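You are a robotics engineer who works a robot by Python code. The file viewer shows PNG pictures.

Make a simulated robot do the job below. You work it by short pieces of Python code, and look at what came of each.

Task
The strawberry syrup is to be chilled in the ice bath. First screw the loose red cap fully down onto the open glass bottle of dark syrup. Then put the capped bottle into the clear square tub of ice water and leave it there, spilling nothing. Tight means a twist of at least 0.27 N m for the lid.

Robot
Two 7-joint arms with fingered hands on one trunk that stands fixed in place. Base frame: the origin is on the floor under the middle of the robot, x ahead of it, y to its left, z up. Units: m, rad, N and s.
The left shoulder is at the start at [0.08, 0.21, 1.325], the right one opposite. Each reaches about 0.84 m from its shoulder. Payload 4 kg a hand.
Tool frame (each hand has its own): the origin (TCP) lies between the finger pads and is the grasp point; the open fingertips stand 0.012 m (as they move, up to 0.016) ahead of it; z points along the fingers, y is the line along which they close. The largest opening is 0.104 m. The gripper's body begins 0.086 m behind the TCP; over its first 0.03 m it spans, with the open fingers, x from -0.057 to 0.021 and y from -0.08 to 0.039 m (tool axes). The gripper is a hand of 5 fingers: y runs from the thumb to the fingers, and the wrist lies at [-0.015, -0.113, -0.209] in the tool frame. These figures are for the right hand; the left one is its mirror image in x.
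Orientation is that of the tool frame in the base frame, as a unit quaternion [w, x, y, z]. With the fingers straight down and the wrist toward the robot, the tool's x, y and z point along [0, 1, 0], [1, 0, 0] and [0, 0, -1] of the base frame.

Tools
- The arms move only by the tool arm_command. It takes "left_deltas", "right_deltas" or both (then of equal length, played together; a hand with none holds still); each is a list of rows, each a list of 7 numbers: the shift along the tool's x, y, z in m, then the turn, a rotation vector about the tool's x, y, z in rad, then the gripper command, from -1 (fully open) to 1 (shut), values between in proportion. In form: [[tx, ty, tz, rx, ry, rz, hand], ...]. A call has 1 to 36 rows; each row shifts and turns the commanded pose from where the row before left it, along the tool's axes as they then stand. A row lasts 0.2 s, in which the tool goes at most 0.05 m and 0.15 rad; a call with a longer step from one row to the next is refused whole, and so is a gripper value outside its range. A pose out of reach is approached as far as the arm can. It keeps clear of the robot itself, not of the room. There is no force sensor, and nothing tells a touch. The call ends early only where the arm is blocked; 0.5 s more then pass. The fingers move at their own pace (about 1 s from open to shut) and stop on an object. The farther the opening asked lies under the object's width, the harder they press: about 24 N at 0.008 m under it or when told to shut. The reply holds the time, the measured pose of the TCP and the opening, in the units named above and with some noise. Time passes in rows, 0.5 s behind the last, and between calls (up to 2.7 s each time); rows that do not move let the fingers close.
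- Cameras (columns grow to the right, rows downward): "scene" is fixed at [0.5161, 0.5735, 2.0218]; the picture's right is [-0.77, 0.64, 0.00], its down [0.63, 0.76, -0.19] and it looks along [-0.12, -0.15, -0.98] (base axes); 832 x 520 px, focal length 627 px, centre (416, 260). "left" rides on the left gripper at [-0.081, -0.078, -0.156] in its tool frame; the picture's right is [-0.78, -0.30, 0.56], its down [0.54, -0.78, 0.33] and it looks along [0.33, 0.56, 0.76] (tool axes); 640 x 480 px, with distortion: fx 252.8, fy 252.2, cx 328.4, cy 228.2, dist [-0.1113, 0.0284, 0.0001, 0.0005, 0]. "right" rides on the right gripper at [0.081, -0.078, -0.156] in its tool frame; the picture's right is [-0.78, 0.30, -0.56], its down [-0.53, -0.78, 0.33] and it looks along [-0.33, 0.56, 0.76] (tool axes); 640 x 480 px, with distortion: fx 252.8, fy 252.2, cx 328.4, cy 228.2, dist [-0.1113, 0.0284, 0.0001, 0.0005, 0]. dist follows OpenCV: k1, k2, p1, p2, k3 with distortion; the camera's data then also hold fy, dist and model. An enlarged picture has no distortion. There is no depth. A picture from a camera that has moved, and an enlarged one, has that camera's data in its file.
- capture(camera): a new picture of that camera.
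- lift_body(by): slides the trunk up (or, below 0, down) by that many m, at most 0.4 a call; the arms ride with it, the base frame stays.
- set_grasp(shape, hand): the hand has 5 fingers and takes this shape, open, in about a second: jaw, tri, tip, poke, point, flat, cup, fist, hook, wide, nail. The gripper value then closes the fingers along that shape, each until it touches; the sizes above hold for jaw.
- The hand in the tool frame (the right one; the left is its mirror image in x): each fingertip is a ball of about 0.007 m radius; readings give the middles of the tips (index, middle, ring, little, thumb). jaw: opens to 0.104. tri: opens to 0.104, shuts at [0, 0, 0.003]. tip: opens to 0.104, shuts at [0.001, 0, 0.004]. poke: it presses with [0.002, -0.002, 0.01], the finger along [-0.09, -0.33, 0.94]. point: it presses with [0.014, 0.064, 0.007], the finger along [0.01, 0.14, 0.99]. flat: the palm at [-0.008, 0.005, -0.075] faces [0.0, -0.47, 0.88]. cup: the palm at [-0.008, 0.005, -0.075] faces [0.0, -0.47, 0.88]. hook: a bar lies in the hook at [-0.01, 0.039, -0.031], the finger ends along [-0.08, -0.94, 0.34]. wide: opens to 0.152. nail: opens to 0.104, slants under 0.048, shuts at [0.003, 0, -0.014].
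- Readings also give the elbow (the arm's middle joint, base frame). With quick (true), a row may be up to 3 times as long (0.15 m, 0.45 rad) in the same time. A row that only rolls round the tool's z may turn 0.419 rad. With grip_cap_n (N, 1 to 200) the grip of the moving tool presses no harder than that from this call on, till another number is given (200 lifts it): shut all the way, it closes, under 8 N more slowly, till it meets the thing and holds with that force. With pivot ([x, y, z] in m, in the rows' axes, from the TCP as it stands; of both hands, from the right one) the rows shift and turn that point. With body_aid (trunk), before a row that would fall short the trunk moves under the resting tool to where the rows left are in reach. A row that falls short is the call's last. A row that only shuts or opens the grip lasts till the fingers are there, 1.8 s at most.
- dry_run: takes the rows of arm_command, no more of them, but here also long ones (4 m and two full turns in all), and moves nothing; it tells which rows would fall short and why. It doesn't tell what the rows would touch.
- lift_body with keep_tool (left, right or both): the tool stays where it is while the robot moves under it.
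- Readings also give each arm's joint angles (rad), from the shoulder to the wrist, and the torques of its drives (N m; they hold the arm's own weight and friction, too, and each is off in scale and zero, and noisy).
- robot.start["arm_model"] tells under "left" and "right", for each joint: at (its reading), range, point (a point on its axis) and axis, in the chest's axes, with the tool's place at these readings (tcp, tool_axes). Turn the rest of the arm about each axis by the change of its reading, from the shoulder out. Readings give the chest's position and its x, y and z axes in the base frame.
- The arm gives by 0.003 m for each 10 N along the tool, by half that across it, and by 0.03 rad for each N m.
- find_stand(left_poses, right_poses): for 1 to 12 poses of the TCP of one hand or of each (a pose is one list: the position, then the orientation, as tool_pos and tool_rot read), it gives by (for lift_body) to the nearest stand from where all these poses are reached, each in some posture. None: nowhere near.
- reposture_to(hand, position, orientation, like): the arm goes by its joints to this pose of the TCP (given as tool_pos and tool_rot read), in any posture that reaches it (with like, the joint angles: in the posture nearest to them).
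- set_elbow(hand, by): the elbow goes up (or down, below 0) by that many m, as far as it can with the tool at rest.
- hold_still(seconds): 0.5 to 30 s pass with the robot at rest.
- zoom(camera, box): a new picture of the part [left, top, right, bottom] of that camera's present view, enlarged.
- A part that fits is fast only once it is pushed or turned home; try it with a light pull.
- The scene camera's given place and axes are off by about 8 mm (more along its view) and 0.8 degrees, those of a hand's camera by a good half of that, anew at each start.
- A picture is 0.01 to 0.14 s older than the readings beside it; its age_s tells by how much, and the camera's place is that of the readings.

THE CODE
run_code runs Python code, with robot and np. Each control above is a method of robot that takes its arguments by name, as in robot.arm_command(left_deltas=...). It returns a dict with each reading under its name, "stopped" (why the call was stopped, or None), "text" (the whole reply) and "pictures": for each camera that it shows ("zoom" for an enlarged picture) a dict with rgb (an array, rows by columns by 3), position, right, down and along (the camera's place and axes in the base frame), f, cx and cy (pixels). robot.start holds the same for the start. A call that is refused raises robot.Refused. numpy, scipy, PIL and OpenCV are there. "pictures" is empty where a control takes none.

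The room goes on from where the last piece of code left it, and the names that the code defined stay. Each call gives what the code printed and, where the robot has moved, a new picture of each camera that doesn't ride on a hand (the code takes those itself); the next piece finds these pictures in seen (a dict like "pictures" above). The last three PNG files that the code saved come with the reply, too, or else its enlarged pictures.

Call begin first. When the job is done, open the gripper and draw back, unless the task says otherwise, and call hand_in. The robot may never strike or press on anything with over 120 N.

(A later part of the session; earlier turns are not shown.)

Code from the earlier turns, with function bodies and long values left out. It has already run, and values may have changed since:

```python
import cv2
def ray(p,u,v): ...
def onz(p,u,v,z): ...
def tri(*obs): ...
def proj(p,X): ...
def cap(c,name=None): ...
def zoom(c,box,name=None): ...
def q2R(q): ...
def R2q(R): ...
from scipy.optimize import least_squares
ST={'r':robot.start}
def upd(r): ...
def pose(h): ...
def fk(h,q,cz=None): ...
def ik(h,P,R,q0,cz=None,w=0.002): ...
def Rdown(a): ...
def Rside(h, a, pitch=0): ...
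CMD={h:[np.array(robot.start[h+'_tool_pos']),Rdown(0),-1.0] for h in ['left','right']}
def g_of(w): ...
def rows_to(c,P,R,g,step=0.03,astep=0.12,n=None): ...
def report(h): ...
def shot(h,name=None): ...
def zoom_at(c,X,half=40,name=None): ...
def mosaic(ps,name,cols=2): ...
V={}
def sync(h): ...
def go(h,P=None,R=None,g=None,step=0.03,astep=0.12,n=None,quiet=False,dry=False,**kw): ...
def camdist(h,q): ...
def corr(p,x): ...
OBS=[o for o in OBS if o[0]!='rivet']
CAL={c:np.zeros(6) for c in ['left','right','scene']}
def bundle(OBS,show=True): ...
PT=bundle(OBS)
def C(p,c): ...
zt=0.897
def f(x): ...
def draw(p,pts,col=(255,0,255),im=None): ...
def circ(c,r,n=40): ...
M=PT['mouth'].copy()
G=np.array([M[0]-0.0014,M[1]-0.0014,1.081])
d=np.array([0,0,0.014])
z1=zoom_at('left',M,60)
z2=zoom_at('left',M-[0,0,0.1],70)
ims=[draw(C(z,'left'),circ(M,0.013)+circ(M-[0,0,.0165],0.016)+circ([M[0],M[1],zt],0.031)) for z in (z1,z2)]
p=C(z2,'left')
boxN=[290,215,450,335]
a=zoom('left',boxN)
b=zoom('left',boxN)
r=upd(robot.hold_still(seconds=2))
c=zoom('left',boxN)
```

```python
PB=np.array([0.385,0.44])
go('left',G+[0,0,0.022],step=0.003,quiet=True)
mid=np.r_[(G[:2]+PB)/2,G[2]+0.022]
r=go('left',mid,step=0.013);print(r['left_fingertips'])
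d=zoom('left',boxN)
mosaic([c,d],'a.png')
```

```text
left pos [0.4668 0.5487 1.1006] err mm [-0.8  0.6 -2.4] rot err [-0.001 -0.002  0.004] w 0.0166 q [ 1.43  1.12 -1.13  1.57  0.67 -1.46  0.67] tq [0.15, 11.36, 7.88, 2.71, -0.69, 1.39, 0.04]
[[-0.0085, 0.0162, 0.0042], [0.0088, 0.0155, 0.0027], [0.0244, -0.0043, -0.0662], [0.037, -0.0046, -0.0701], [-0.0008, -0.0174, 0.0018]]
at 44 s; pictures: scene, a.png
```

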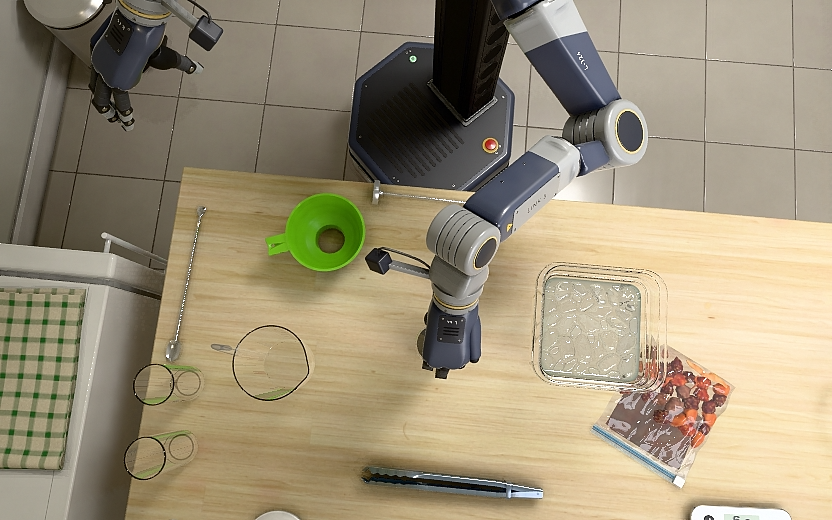

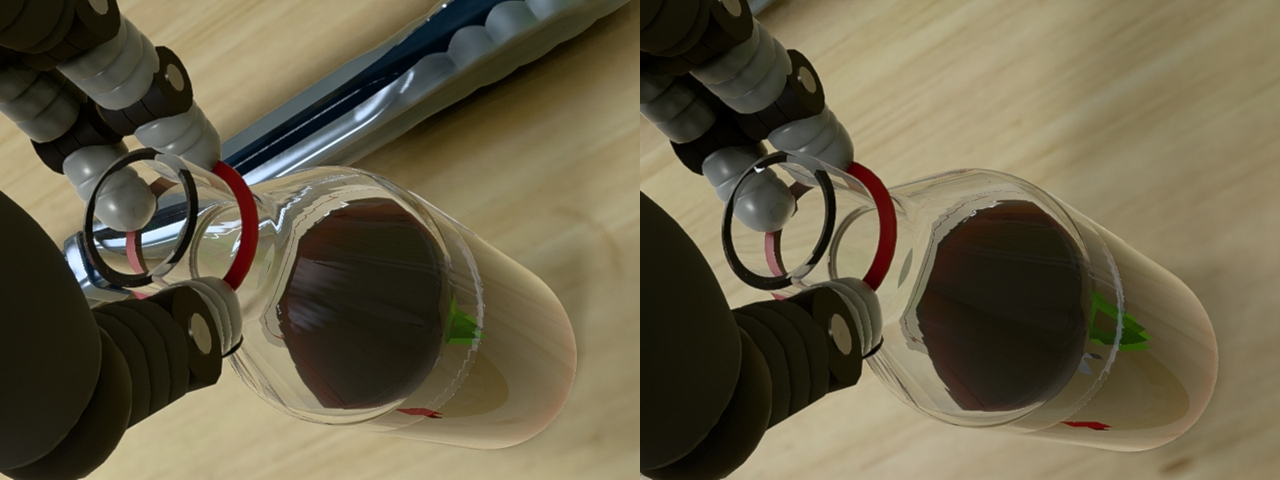

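```python
E=np.r_[PB+[0.004,0.006],G[2]+0.022]
go('left',E,step=0.013)
e=zoom('left',boxN)
go('left',E-[0,0,0.011],step=0.002)
go('left',E-[0.004,0.006,0.0125],step=0.002)
f_=zoom('left',boxN)
go('left',g=1.0,n=2,grip_cap_n=4)
go('left',g=g_of(0.030),n=3)
g_=zoom('left',boxN)
go('left',g=g_of(0.06),n=3)
h_=zoom('left',boxN)
mosaic([e,f_,g_,h_],'a.png')
```

```text
left pos [0.3887 0.4444 1.1026] err mm [-0.3 -1.6 -0.4] rot err [-0.001 -0.002  0.004] w 0.0164 q [ 1.6   0.98 -1.24  2.08  0.59 -1.71  0.86] tq [0.53, 7.72, 6.86, 2.01, -0.87, 1.21, -0.05]
left pos [0.3892 0.4471 1.093 ] err mm [0.2 1.1 1. ] rot err [-0.001 -0.002  0.001] w 0.0164 q [ 1.62  0.96 -1.27  2.07  0.56 -1.68  0.84] tq [0.58, 6.56, 5.37, 1.42, -0.5, 0.63, 0.04]
left pos [0.3831 0.4395 1.092 ] err mm [-1.9 -0.5  1.5] rot err [ 0.002 -0.005  0.003] w 0.0161 q [ 1.64  0.96 -1.29  2.1   0.56 -1.69  0.86] tq [1.06, 5.3, 4.04, 1.11, -0.1, -0.24, -0.13]
left pos [0.3829 0.4391 1.0916] err mm [-2.1 -0.9  1.1] rot err [-0.001 -0.002  0.004] w 0.0195 q [ 1.64  0.96 -1.29  2.1   0.56 -1.69  0.86] tq [0.87, 5.37, 4.17, 0.94, -0.24, 0.01, -0.09]
left pos [0.3838 0.4389 1.0894] err mm [-1.2 -1.1 -1.1] rot err [-0.004 -0.     0.001] w 0.0295 q [ 1.64  0.95 -1.3   2.1   0.56 -1.69  0.86] tq [0.97, 6.28, 5.31, 1.89, -0.62, 0.72, -0.02]
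left pos [0.3839 0.4389 1.0893] err mm [-1.1 -1.1 -1.2] rot err [-0.004 -0.     0.001] w 0.0594 q [ 1.64  0.95 -1.3   2.1   0.56 -1.69  0.86] tq [0.94, 6.1, 5.19, 1.71, -0.64, 0.69, -0.03]
at 53 s; pictures: scene, a.png
```

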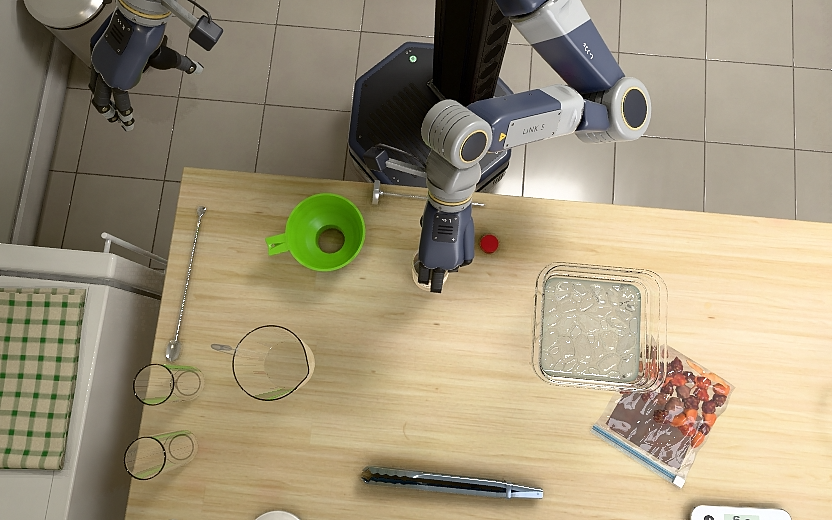

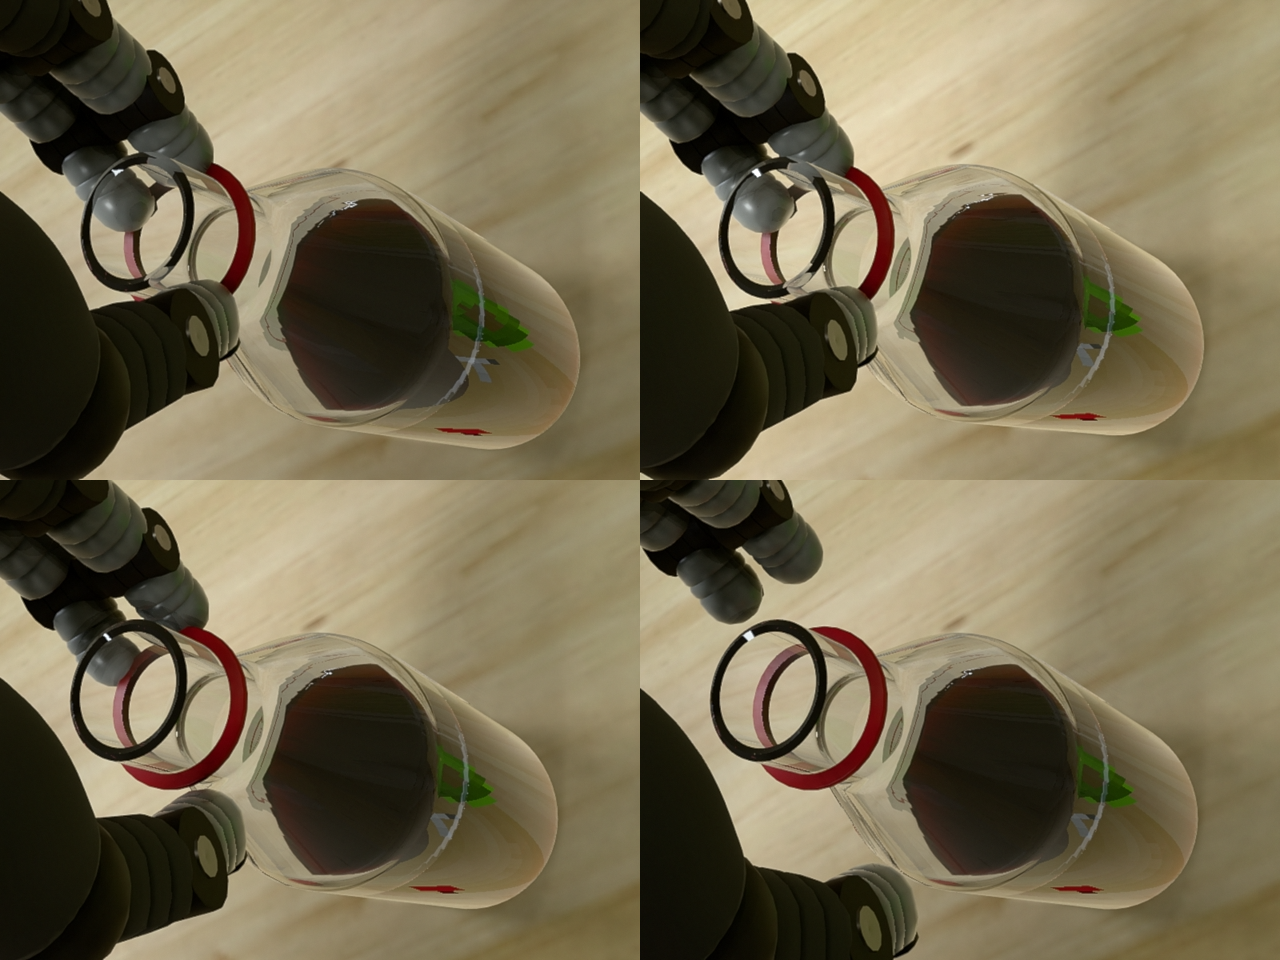

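```python
M2=np.array([0.385,0.44,1.099])
go('left',CMD['left'][0]+[0,0,0.04],step=0.015,grip_cap_n=200)
za=zoom_at('left',M2,45)
K=PT['cap'].copy()
go('left',[0.33,0.455,1.17],Rdown(25),quiet=True)
go('left',[K[0],K[1],1.12],Rdown(10),g=g_of(0.052))
zb=zoom_at('left',M2,45)
go('left',[K[0],K[1],0.91],dry=True)
zs=zoom_at('scene',M2,30)
mosaic([draw(C(z,c),circ(M2,0.013)) for z,c in ((za,'left'),(zb,'left'),(zs,'scene'))]+[cap('left')],'a.png')
```

```text
left pos [0.3838 0.4378 1.1299] err mm [-1.2 -2.2 -0.6] rot err [-0.004 -0.     0.001] w 0.0594 q [ 1.56  1.04 -1.15  2.1   0.67 -1.8   0.87] tq [0.93, 6.1, 4.89, 0.92, -0.6, 0.74, -0.02]
left pos [0.268  0.4659 1.1171] err mm [-0.7 -1.5 -2.9] rot err [ 0.003 -0.003 -0.003] w 0.0516 q [ 1.87  0.64 -0.67  2.12  1.03 -1.92 -0.32] tq [0.53, 5.36, 3.48, 1.59, 0.19, 0.94, -0.02]
every row is in reach
left fingertips at the last pose, as now bent (base frame): [[0.303, 0.464, 0.904], [0.299, 0.482, 0.904], [0.257, 0.491, 0.964], [0.254, 0.503, 0.97], [0.235, 0.462, 0.905]]
at 57 s; pictures: scene, a.png
```

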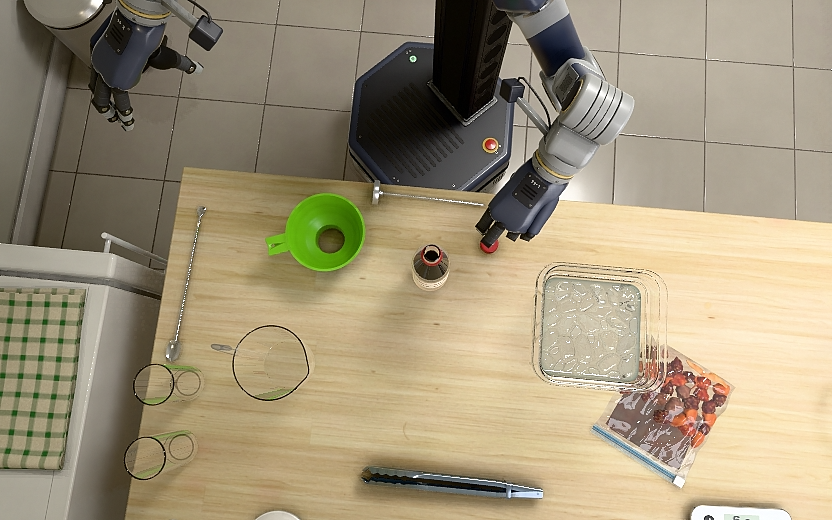

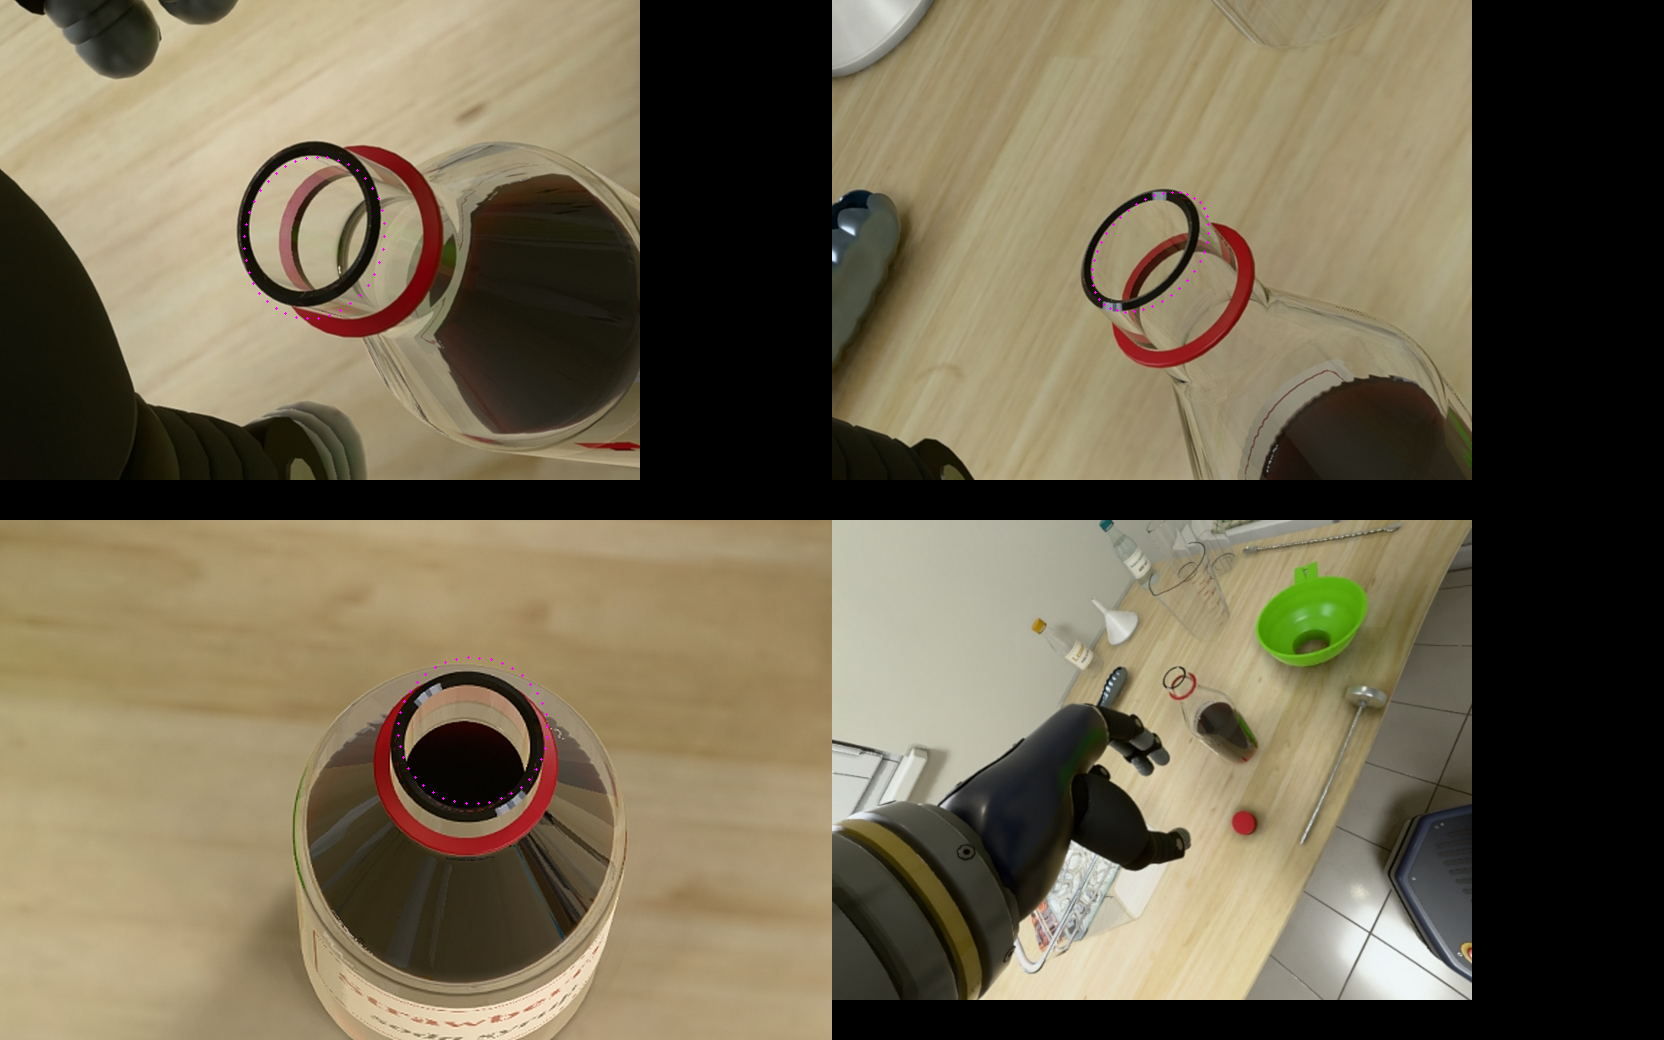

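```python
OBS+=[('mouth2','left',za,309,223.5,1.5),('mouth2','left',zb,308,250,1.5),('mouth2','scene',zs,468,227,1.5),('mouth','left',V['8'][1],317.5,237,1.5)]
def capcenter(z):
    im=z['rgb'].astype(int);r,g,b=im[...,0],im[...,1],im[...,2]
    m=((r>90)&(r>1.7*g)&(b>=g*0.95)).astype(np.uint8)
    m=cv2.morphologyEx(m,cv2.MORPH_OPEN,np.ones((5,5),np.uint8))
    cs,_=cv2.findContours(m,cv2.RETR_EXTERNAL,cv2.CHAIN_APPROX_NONE);c=max(cs,key=cv2.contourArea)
    return cv2.fitEllipse(c)
z0=zoom_at('left',K,40)
go('left',[K[0],K[1],1.02],step=0.025)
z1=zoom_at('left',K,40)
go('left',[K[0],K[1],0.94],step=0.02)
z2=zoom_at('left',K,50)
for z in (z0,z1,z2): print(capcenter(z),proj(C(z,'left'),K))
mosaic([draw(C(z,'left'),circ(K,0.016)+circ(K-[0,0,.015],0.016)) for z in (z0,z1,z2)]+[cap('left')],'a.png')
```

```text
left pos [0.2693 0.467  1.0199] err mm [ 0.6 -0.4 -0.1] rot err [ 0.    -0.003 -0.003] w 0.0516 q [ 1.68  0.21 -0.43  2.05  0.67 -1.81 -0.76] tq [1.53, 4.17, 2.58, 3.84, 0.41, 0.69, 0.03]
left pos [0.2674 0.467  0.9395] err mm [-1.3 -0.4 -0.5] rot err [ 0.    -0.003 -0.005] w 0.0516 q [ 1.63  0.02 -0.34  1.91  0.58 -1.6  -1.  ] tq [1.1, 2.52, 2.24, 4.73, 0.51, 0.55, -0.07]
((299.2251892089844, 236.4072265625), (123.78821563720703, 135.43739318847656), 142.63992309570312) [306.9208 233.4799]
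((305.9096984863281, 243.54615783691406), (158.74302673339844, 172.17591857910156), 169.3886260986328) [309.5888 235.2771]
((308.6033020019531, 241.4161376953125), (149.47323608398438, 172.0901641845703), 17.184675216674805) [313.3252 237.9516]
at 60 s; pictures: scene, a.png
```

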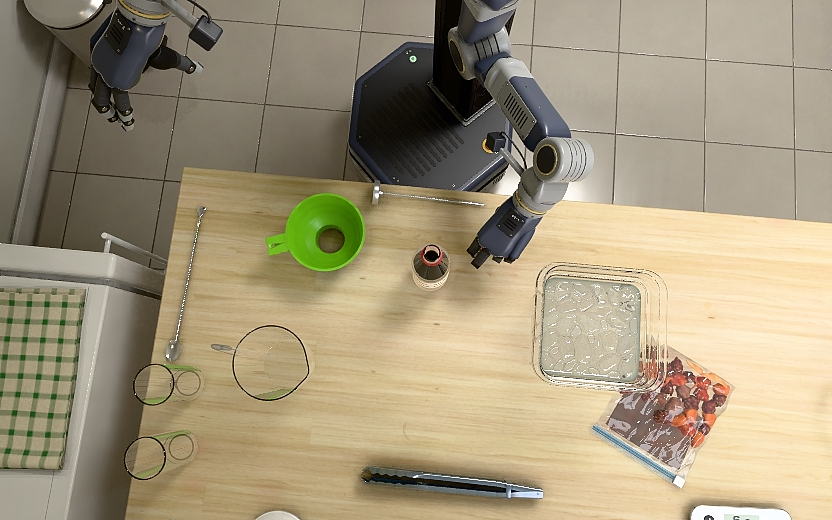

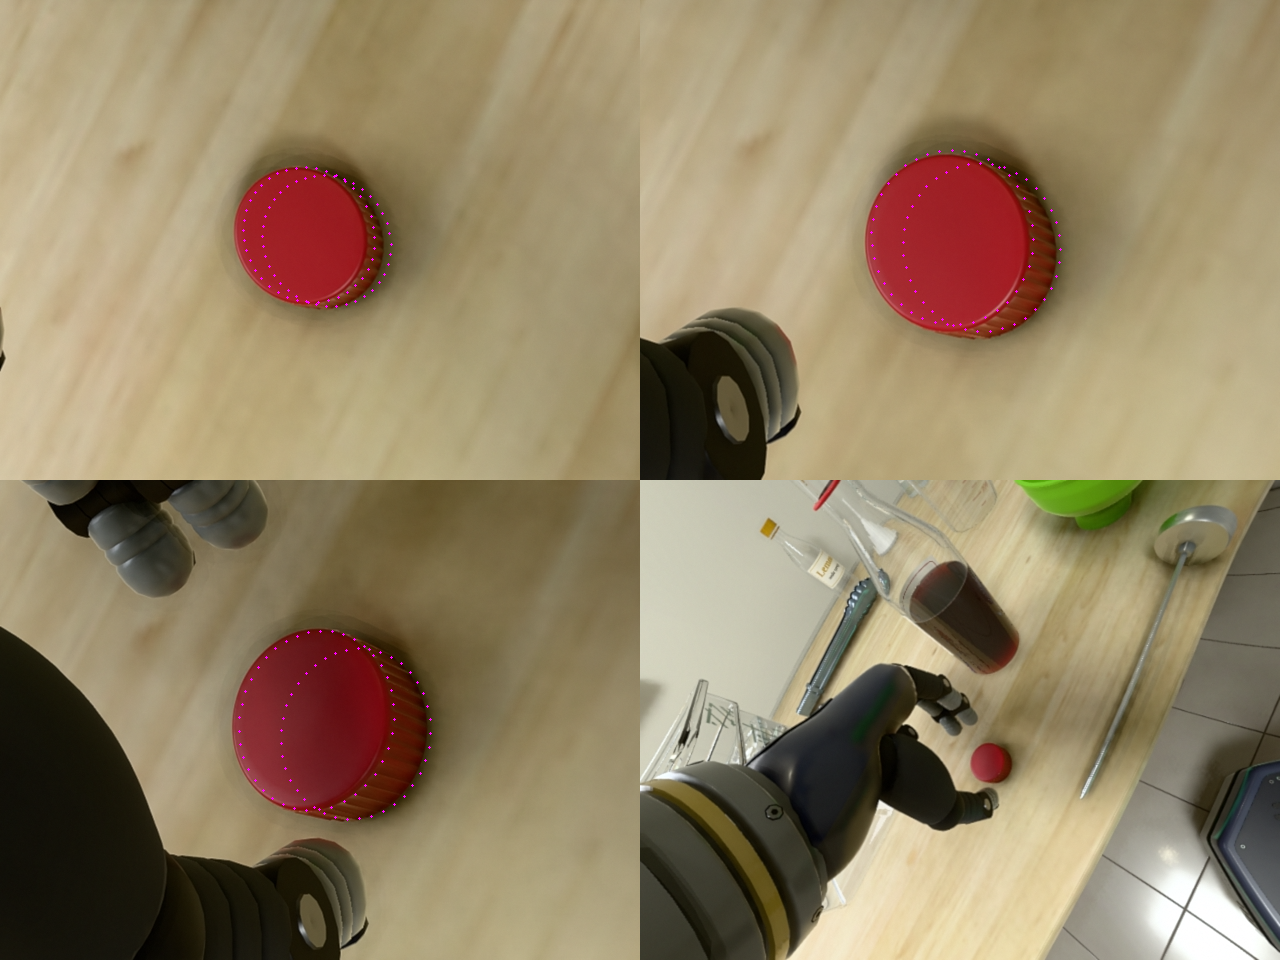

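```python
for z in (z0,z1,z2): OBS.append(('cap','left',z,*capcenter(z)[0],1.5))
PT=bundle(OBS,False);K=PT['cap'].copy()
hd=np.array([np.cos(np.radians(10)),np.sin(np.radians(10)),0])
Kc=K-0.0005*hd+[0.0008,0.0003,0]
for zz in [0.922,0.916,0.913,0.911,0.909]:
    go('left',[Kc[0],Kc[1],zz],step=0.006)
print(ST['r']['left_fingertips'])
z1=zoom_at('left',K,50)
mosaic([draw(C(z1,'left'),circ(K,0.016)+circ(K-[0,0,.015],0.016))],'a.png',1)
```

```text
left [ 0.0007 -0.001   0.0004 -0.0001  0.0001  0.0022] [0.0018 0.0012 0.0023 0.0018 0.0018 0.0016]
right [-0.0006 -0.0018  0.0003  0.004  -0.001   0.0012] [0.0026 0.003  0.003  0.0058 0.0049 0.006 ]
scene [-0.0018  0.0008 -0.0067 -0.0077 -0.0078  0.0018] [0.0029 0.0037 0.0035 0.0035 0.0026 0.0022]
cap [0.2684 0.4679 0.9105] [0.0004 0.0004 0.0031]
corner [ 0.6137 -0.0157  0.8945] [0.0024 0.0035 0.0062]
knot [0.3031 0.5096 0.8984] [0.0007 0.0007 0.0038]
mouth [0.5522 0.6574 1.0987] [0.0006 0.0006 0.0031]
mouth2 [0.3872 0.4415 1.0986] [0.0006 0.0006 0.003 ]
spoon [0.6326 0.0745 0.9008] [0.0031 0.0035 0.0075]
tip [0.2235 0.4059 0.8947] [0.0007 0.0009 0.0046]
ycap [0.8052 0.7514 1.0922] [0.0046 0.0034 0.0049]
left pos [0.2671 0.4684 0.9204] err mm [-1.6  0.3 -1.6] rot err [ 0.    -0.003 -0.003] w 0.0516 q [ 1.62  0.   -0.33  1.86  0.58 -1.55 -1.04] tq [0.9, 2.09, 2.08, 4.79, 0.6, 0.62, -0.08]
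left pos [0.2697 0.4687 0.9144] err mm [ 1.   0.6 -1.6] rot err [ 0.    -0.003 -0.003] w 0.0516 q [ 1.62 -0.01 -0.33  1.85  0.57 -1.53 -1.05] tq [0.61, 2.3, 2.2, 4.89, 0.55, 0.62, -0.09]
left pos [0.2673 0.4684 0.9128] err mm [-1.4  0.3 -0.2] rot err [ 0.    -0.003 -0.003] w 0.0516 q [ 1.62 -0.01 -0.32  1.84  0.57 -1.52 -1.06] tq [1.02, 2.27, 2.43, 4.6, 0.58, 0.51, -0.07]
left pos [0.2691 0.469  0.9124] err mm [0.4 0.9 1.4] rot err [ 0.002 -0.004 -0.003] w 0.0516 q [ 1.62 -0.01 -0.33  1.84  0.57 -1.52 -1.06] tq [0.33, 1.77, 2.09, 3.88, 0.33, 0.53, -0.11]
left pos [0.2688 0.469  0.9123] err mm [0.1 0.9 3.3] rot err [ 0.005 -0.004 -0.003] w 0.0519 q [ 1.62 -0.01 -0.32  1.84  0.58 -1.52 -1.06] tq [1.49, 0.64, 2.48, 2.77, -0.3, -0.14, -0.14]
[[-0.0087, 0.0327, 0.0042], [0.0089, 0.0326, 0.0041], [0.0245, -0.0068, -0.0558], [0.0366, -0.0075, -0.0619], [-0.0004, -0.0329, 0.0033]]
at 63 s; pictures: scene, a.png
```

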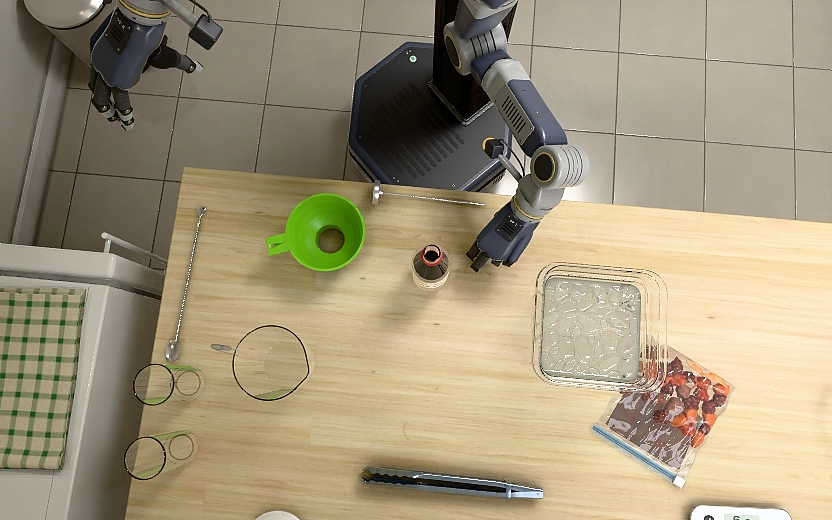

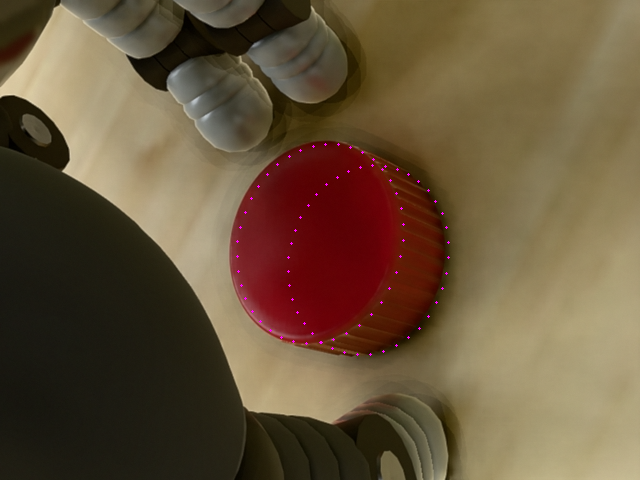

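```python
go('left',[Kc[0],Kc[1]-0.0005,0.9145],step=0.003)
go('left',g=g_of(0.040),n=2,quiet=True)
r=go('left',g=1.0,n=4,grip_cap_n=5);print(r['left_fingertips'])
z1=zoom_at('left',K,50)
r=go('left',g=1.0,n=3,grip_cap_n=12);print(r['left_fingertips'])
z2=zoom_at('left',K,50);Pg,Rg=pose('left')
boxC=[290,220,424,320]
c0=zoom('left',boxC)
r=go('left',CMD['left'][0]+[0,0,0.03],step=0.008);print(r['left_fingertips'])
c1=zoom('left',boxC)
mosaic([draw(C(z,'left'),circ(K,0.016)+circ(K-[0,0,.015],0.016)) for z in (z1,z2)]+[c0,c1],'a.png')
```

```text
left pos [0.2692 0.4696 0.9136] err mm [ 0.5  2.  -0.9] rot err [ 0.003 -0.003 -0.003] w 0.0527 q [ 1.62 -0.01 -0.32  1.84  0.57 -1.53 -1.06] tq [0.64, 2.78, 2.2, 4.42, 0.63, 0.55, -0.02]
left pos [0.2693 0.4696 0.9136] err mm [ 0.6  2.  -0.9] rot err [ 0.003 -0.003 -0.003] w 0.0268 q [ 1.62 -0.01 -0.32  1.84  0.57 -1.53 -1.06] tq [0.95, 2.62, 2.15, 5.09, 0.56, 0.43, -0.02]
[[-0.0088, 0.0204, 0.0048], [0.0092, 0.0198, 0.0042], [0.0251, -0.0059, -0.0625], [0.0365, -0.0077, -0.0685], [-0.0003, -0.0209, 0.0035]]
left pos [0.2693 0.4697 0.9135] err mm [ 0.6  2.1 -1. ] rot err [ 0.003 -0.003 -0.003] w 0.0258 q [ 1.62 -0.01 -0.32  1.84  0.57 -1.53 -1.06] tq [1.07, 2.63, 2.13, 4.8, 0.6, 0.46, 0.02]
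[[-0.009, 0.02, 0.0031], [0.0091, 0.0185, 0.0043], [0.0248, -0.0049, -0.0651], [0.0372, -0.0061, -0.0703], [-0.0006, -0.0195, 0.0026]]
left pos [0.2692 0.4682 0.9439] err mm [ 0.5  0.6 -0.6] rot err [ 0.003 -0.003 -0.003] w 0.0258 q [ 1.61  0.03 -0.32  1.92  0.58 -1.61 -0.99] tq [0.68, 3.18, 2.36, 4.32, 0.59, 0.59, -0.02]
[[-0.009, 0.02, 0.0031], [0.0091, 0.0185, 0.0043], [0.0248, -0.0049, -0.0651], [0.0371, -0.0051, -0.0708], [-0.0006, -0.0195, 0.0026]]
at 69 s; pictures: scene, a.png
```

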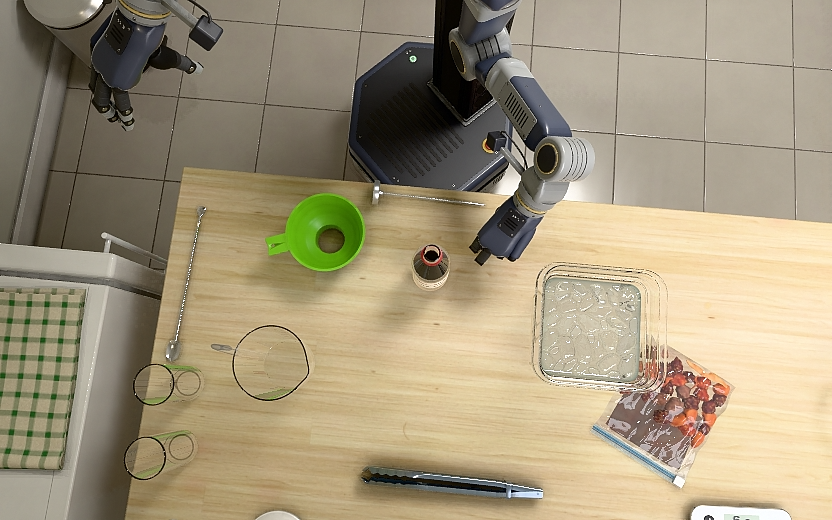

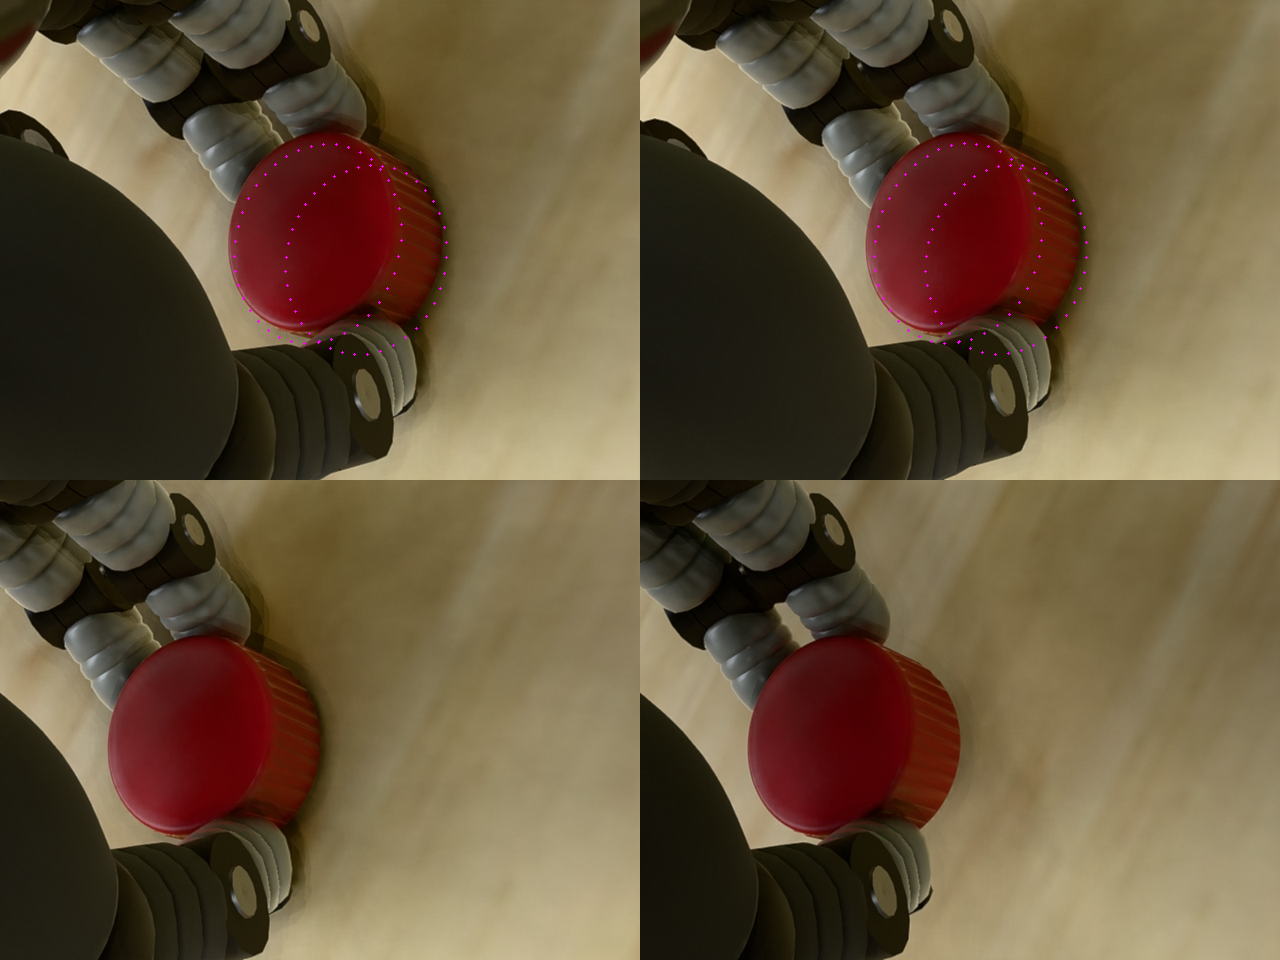

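```python
go('left',[Kc[0],Kc[1],1.17],step=0.03,quiet=True)
go('left',[0.42,0.60,1.20],Rdown(30))
def bundle(OBS,fixz,show=True):
    names=sorted(set(o[0] for o in OBS));cams=['left','right','scene']
    X0=[tri(*[(o[2],o[3],o[4]) for o in OBS if o[0]==n])[0] for n in names]
    def f(x):
        res=[]
        for n,c,p,u,v,s in OBS:
            i=cams.index(c);j=names.index(n)
            sig=np.hypot(s,p['f']*(0.0015 if c!='scene' else 0))
            res+=list((proj(corr(p,x[6*i:6*i+6]),x[18+3*j:21+3*j])-[u,v])/sig)
        pri=np.r_[[.003]*3,[.006]*3,[.003]*3,[.006]*3,.006,.006,.012,[.01]*3]
        return np.r_[res,x[:18]/pri,[(x[20+3*names.index(n)]-z)/0.0007 for n,z in fixz.items()]]
    s=least_squares(f,np.r_[np.zeros(18),np.ravel(X0)],x_scale=0.01,loss='soft_l1')
    for i,c in enumerate(cams): CAL[c]=s.x[6*i:6*i+6];print(c,CAL[c])
    PT={n:s.x[18+3*j:21+3*j] for j,n in enumerate(names)}
    print(PT)
    if show: print([(o[0],o[1][0],*np.round(s.fun[2*k:2*k+2],1).tolist()) for k,o in enumerate(OBS)])
    return PT
FZ={'knot':0.900,'cap':0.915}
PT=bundle(OBS,FZ,False);M2=PT['mouth2'].copy();zt=0.90
RG=Rside('right',92,12)
c=CMD['right']
rows=rows_to(c,np.array([0.45,0.22,1.22]),RG,-1,0.04,0.13)
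rows+=rows_to([np.array([0.45,0.22,1.22]),RG,-1],np.array([M2[0],M2[1]-0.03,1.19]),RG,-1,0.04)
rows+=rows_to([np.array([M2[0],M2[1]-0.03,1.19]),RG,-1],np.array([M2[0],M2[1],1.0]),RG,-1,0.04)
print(len(rows));print(robot.dry_run(right_deltas=rows)['text'])
```

```text
left pos [0.4198 0.5992 1.2014] err mm [-0.2 -0.8  1.4] rot err [-0.002 -0.003 -0.004] w 0.0252 q [ 1.4   1.18 -0.64  1.45  0.82 -1.68  0.06] tq [1.18, 9.95, 4.84, 2.29, -0.17, 1.17, -0.02]
left [-0.0015 -0.0022 -0.0021 -0.0004  0.0005  0.0021]
right [-0.0002 -0.002   0.0004  0.0044 -0.0001  0.0011]
scene [-0.0018  0.0013 -0.01   -0.0066 -0.0077  0.0016]
{'cap': array([0.2683, 0.4679, 0.9146]), 'corner': array([ 0.6136, -0.0154,  0.8984]), 'knot': array([0.3031, 0.5096, 0.9001]), 'mouth': array([0.5521, 0.6575, 1.1022]), 'mouth2': array([0.3872, 0.4417, 1.1021]), 'spoon': array([0.6325, 0.0745, 0.9042]), 'tip': array([0.2235, 0.4059, 0.8985]), 'ycap': array([0.8051, 0.7515, 1.0956])}
22
every row is in reach
right fingertips at the last pose, as now bent (base frame): [[0.444, 0.448, 1.006], [0.445, 0.445, 0.989], [0.445, 0.438, 0.973], [0.444, 0.416, 0.962], [0.327, 0.441, 1.0]]
at 73 s; pictures: scene
```

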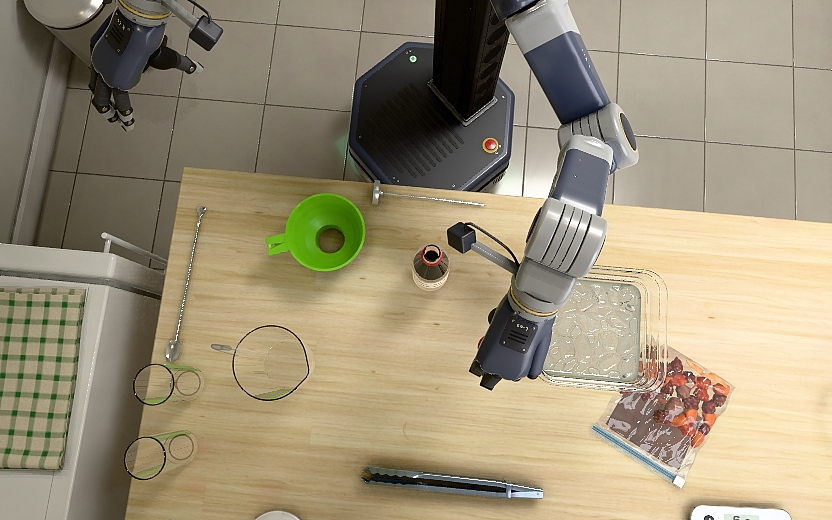

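```python
go('right',[0.45,0.22,1.22],RG,step=0.04,astep=0.13)
r=go('right',[M2[0],M2[1]-0.07,1.16],RG,step=0.03)
print(r['right_elbow'],r['chest position']);report('left')
p=cap('right');z=zoom_at('right',M2,45)
mosaic([p,draw(C(z,'right'),circ(M2,0.013))],'a.png');VR=[z]
```

```text
right pos [0.4476 0.22   1.2209] err mm [-2.4  0.   0.9] rot err [ 0.    -0.005 -0.001] w 0.1036 q [-0.32  0.5  -0.48  1.78  0.32 -0.81  1.41] tq [-0.69, 9.08, 2.31, 6.31, -0.06, 0.9, 0.02]
right pos [0.3849 0.3718 1.161 ] err mm [-2.3  0.1  1. ] rot err [ 0.    -0.004 -0.003] w 0.1036 q [-0.8   0.6  -0.42  1.38 -0.3  -0.6   1.96] tq [0.26, 10.18, 1.46, 8.07, -0.38, 0.76, -0.07]
[0.1931, -0.1044, 1.0651] [0.003, 0.0027, 1.3247]
left pos [0.4199 0.5987 1.201 ] err mm [-0.1 -1.3  1. ] rot err [ 0.002 -0.004 -0.004] w 0.0252 q [ 1.4   1.18 -0.64  1.45  0.81 -1.68  0.06] tq [0.35, 10.4, 5.29, 2.3, -0.1, 1.06, -0.04]
at 78 s; pictures: scene, a.png
```

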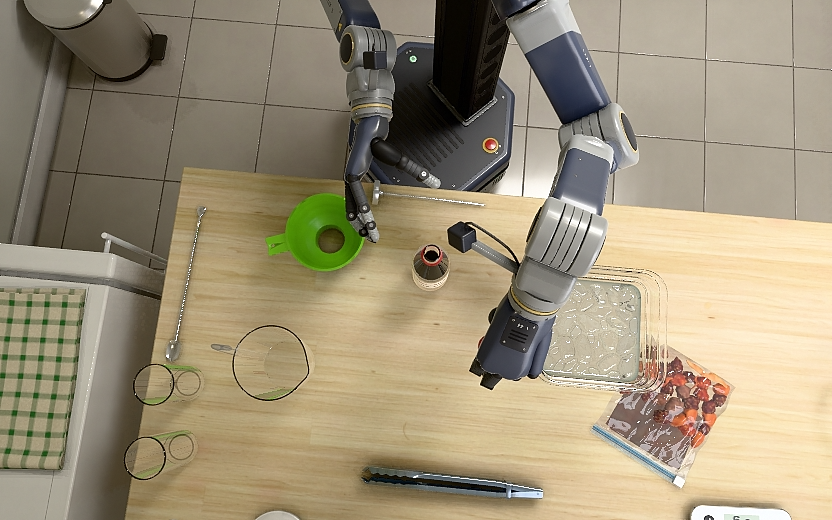

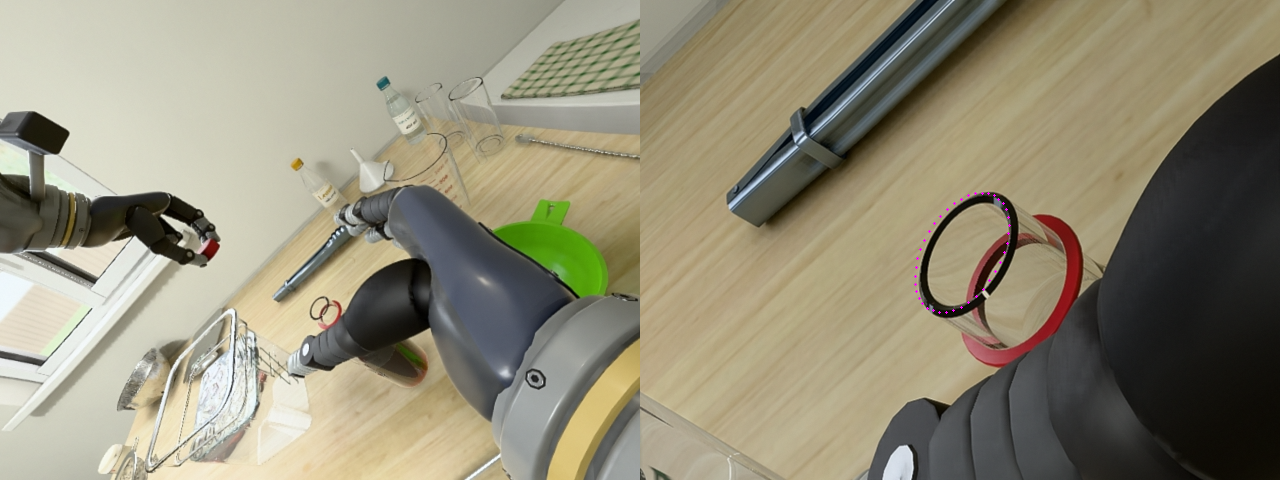

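```python
OBS.append(('mouth2','right',VR[0],328.5,255.5,1.5))
go('right',[M2[0]+0.002,M2[1]-0.015,1.09],RG,step=0.02)
z=zoom_at('right',M2,45);VR.append(z);pa=cap('right')
r=go('right',[M2[0]+0.002,M2[1]-0.002,1.02],RG,step=0.015)
z2=zoom_at('right',M2,45);VR.append(z2)
print(r['right_elbow'],r['chest position']);report('left')
mosaic([pa,draw(C(z,'right'),circ(M2,0.013)),cap('right'),draw(C(z2,'right'),circ(M2,0.013))],'a.png')
zoom('scene',[270,150,510,300],'b.png')
```

```text
right pos [0.3854 0.4262 1.0895] err mm [-3.8 -0.5 -0.5] rot err [ 0.    -0.004 -0.003] w 0.1036 q [-1.    0.67 -0.25  0.98 -0.7  -0.35  2.31] tq [-0.16, 11.7, 0.59, 8.63, -0.34, 0.56, -0.01]
right pos [0.3879 0.4393 1.0188] err mm [-1.3 -0.4 -1.2] rot err [-0.002 -0.004 -0.001] w 0.1036 q [-1.44  0.81  0.89  0.68 -0.92  0.1   1.74] tq [0.08, 12.04, -3.4, 7.37, -0.05, 0.84, 0.0]
[0.0905, -0.0015, 1.1084] [0.0028, 0.004, 1.3251]
left pos [0.4198 0.6009 1.201 ] err mm [-0.2  0.9  1. ] rot err [-0.    -0.004 -0.004] w 0.0244 q [ 1.4   1.18 -0.64  1.45  0.81 -1.68  0.06] tq [0.82, 10.53, 5.01, 2.2, -0.13, 1.01, -0.06]
at 83 s; pictures: scene, a.png, b.png
```

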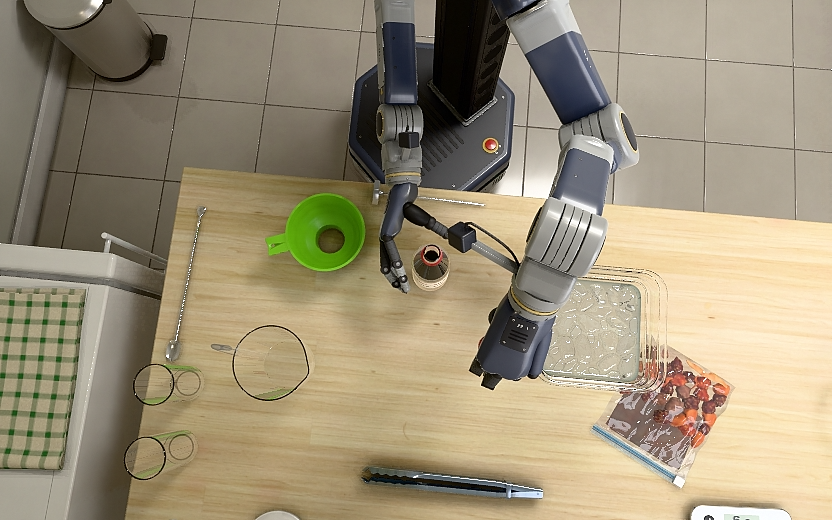

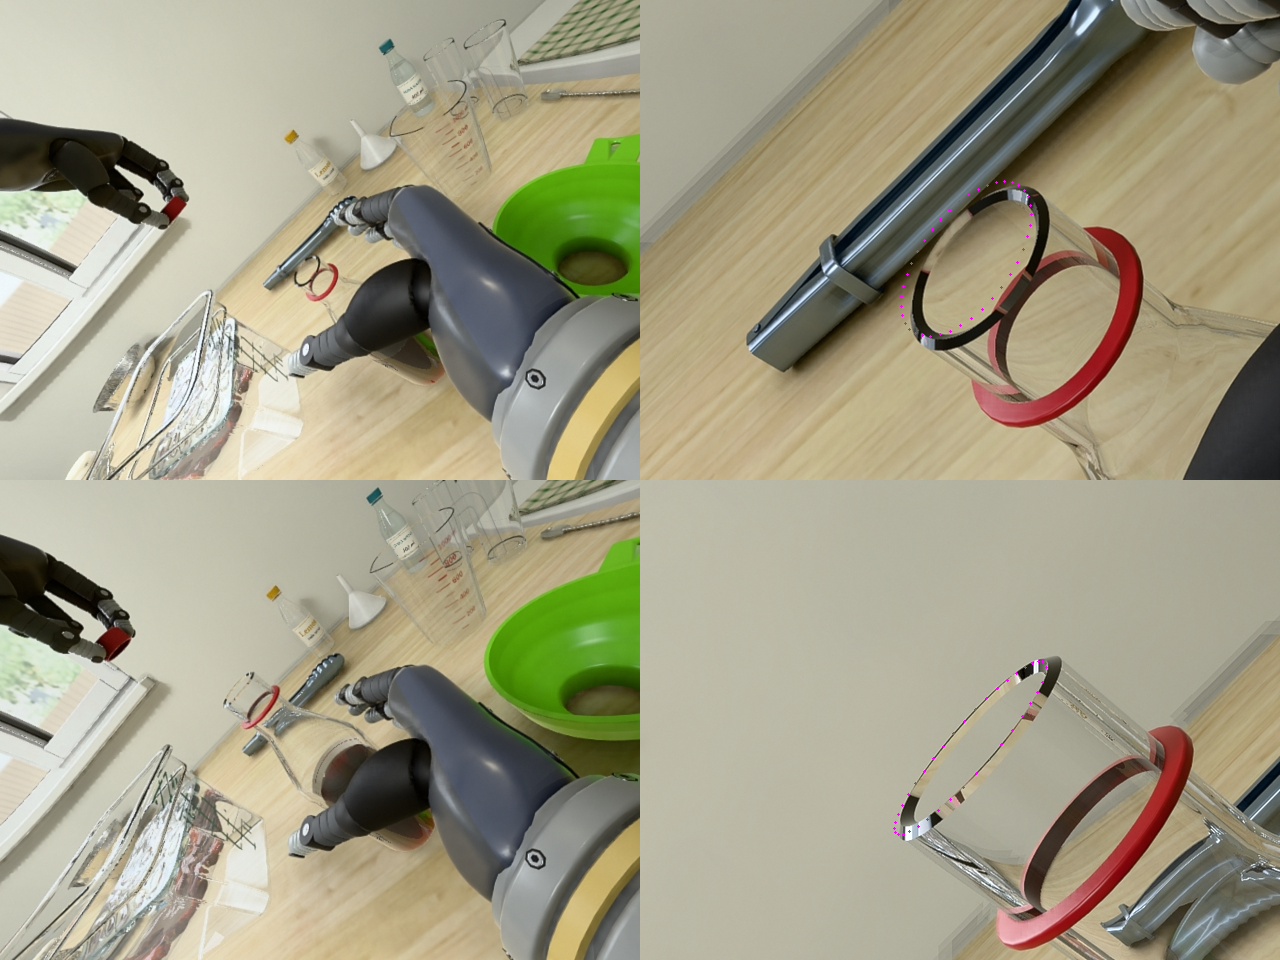

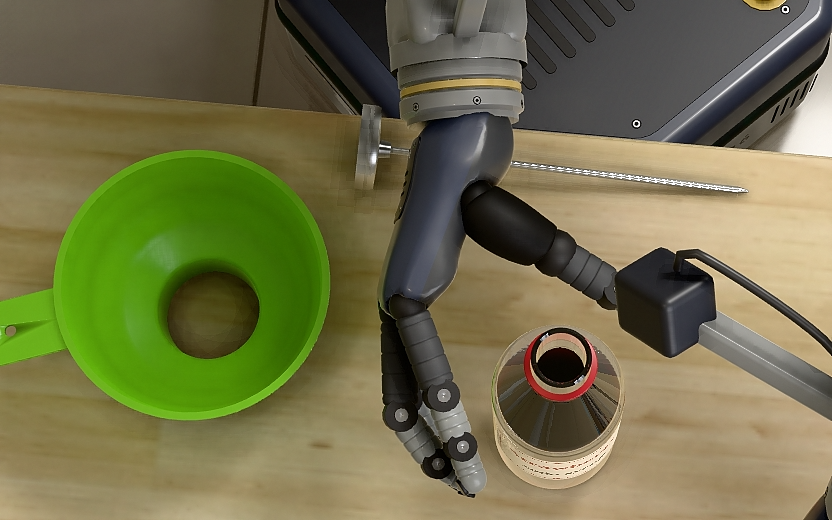

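```python
OBS+=[('mouth2','right',VR[1],341,268.5,1.5),('mouth2','right',VR[2],341,268,1.5)]
r=go('right',[M2[0]+0.0012,M2[1]+0.001,0.998],RG,step=0.008)
print(r['right_elbow'])
za=zoom_at('right',M2,45)
go('right',g=g_of(0.075),n=3,quiet=True)
r=go('right',g=1.0,n=5,grip_cap_n=5);print(r['right_fingertips'])
zb=zoom_at('right',M2,45)
r=go('right',g=1.0,n=4,grip_cap_n=200);print(r['right_fingertips'],r['left_grip_width'])
zc=zoom_at('right',M2,45)
mosaic([draw(C(z,'right'),circ(M2,0.013)) for z in (za,zb,zc)]+[cap('right')],'a.png')
zoom('scene',[270,150,510,300],'b.png')
```

```text
right pos [0.3881 0.443  0.9978] err mm [-0.3  0.3 -0.2] rot err [ 0.    -0.005 -0.001] w 0.1036 q [-1.43  0.86  1.05  0.55 -0.91  0.21  1.57] tq [0.2, 12.98, -2.93, 5.85, -0.03, 0.91, 0.03]
[0.0943, 0.0107, 1.1232]
right pos [0.3884 0.4432 0.9978] err mm [-0.   0.5 -0.2] rot err [-0.002 -0.006 -0.003] w 0.0566 q [-1.43  0.86  1.04  0.55 -0.91  0.21  1.57] tq [-0.34, 12.42, -2.95, 5.76, -0.04, 0.9, 0.03]
[[0.006, 0.0347, 0.0039], [-0.0112, 0.036, 0.0035], [-0.0273, 0.0378, -0.0001], [-0.0432, 0.0327, -0.0121], [0.0008, -0.0375, 0.0023]]
right pos [0.3885 0.4432 0.998 ] err mm [0.1 0.5 0. ] rot err [-0.001 -0.007 -0.002] w 0.051 q [-1.43  0.86  1.05  0.55 -0.91  0.21  1.56] tq [0.12, 11.81, -2.1, 5.39, 0.05, 0.91, 0.05]
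[[0.0065, 0.0342, 0.0035], [-0.012, 0.0346, 0.0041], [-0.0284, 0.0357, -0.0001], [-0.0433, 0.0324, -0.0117], [0.0003, -0.0358, 0.003]] 0.0242
at 88 s; pictures: scene, a.png, b.png
```

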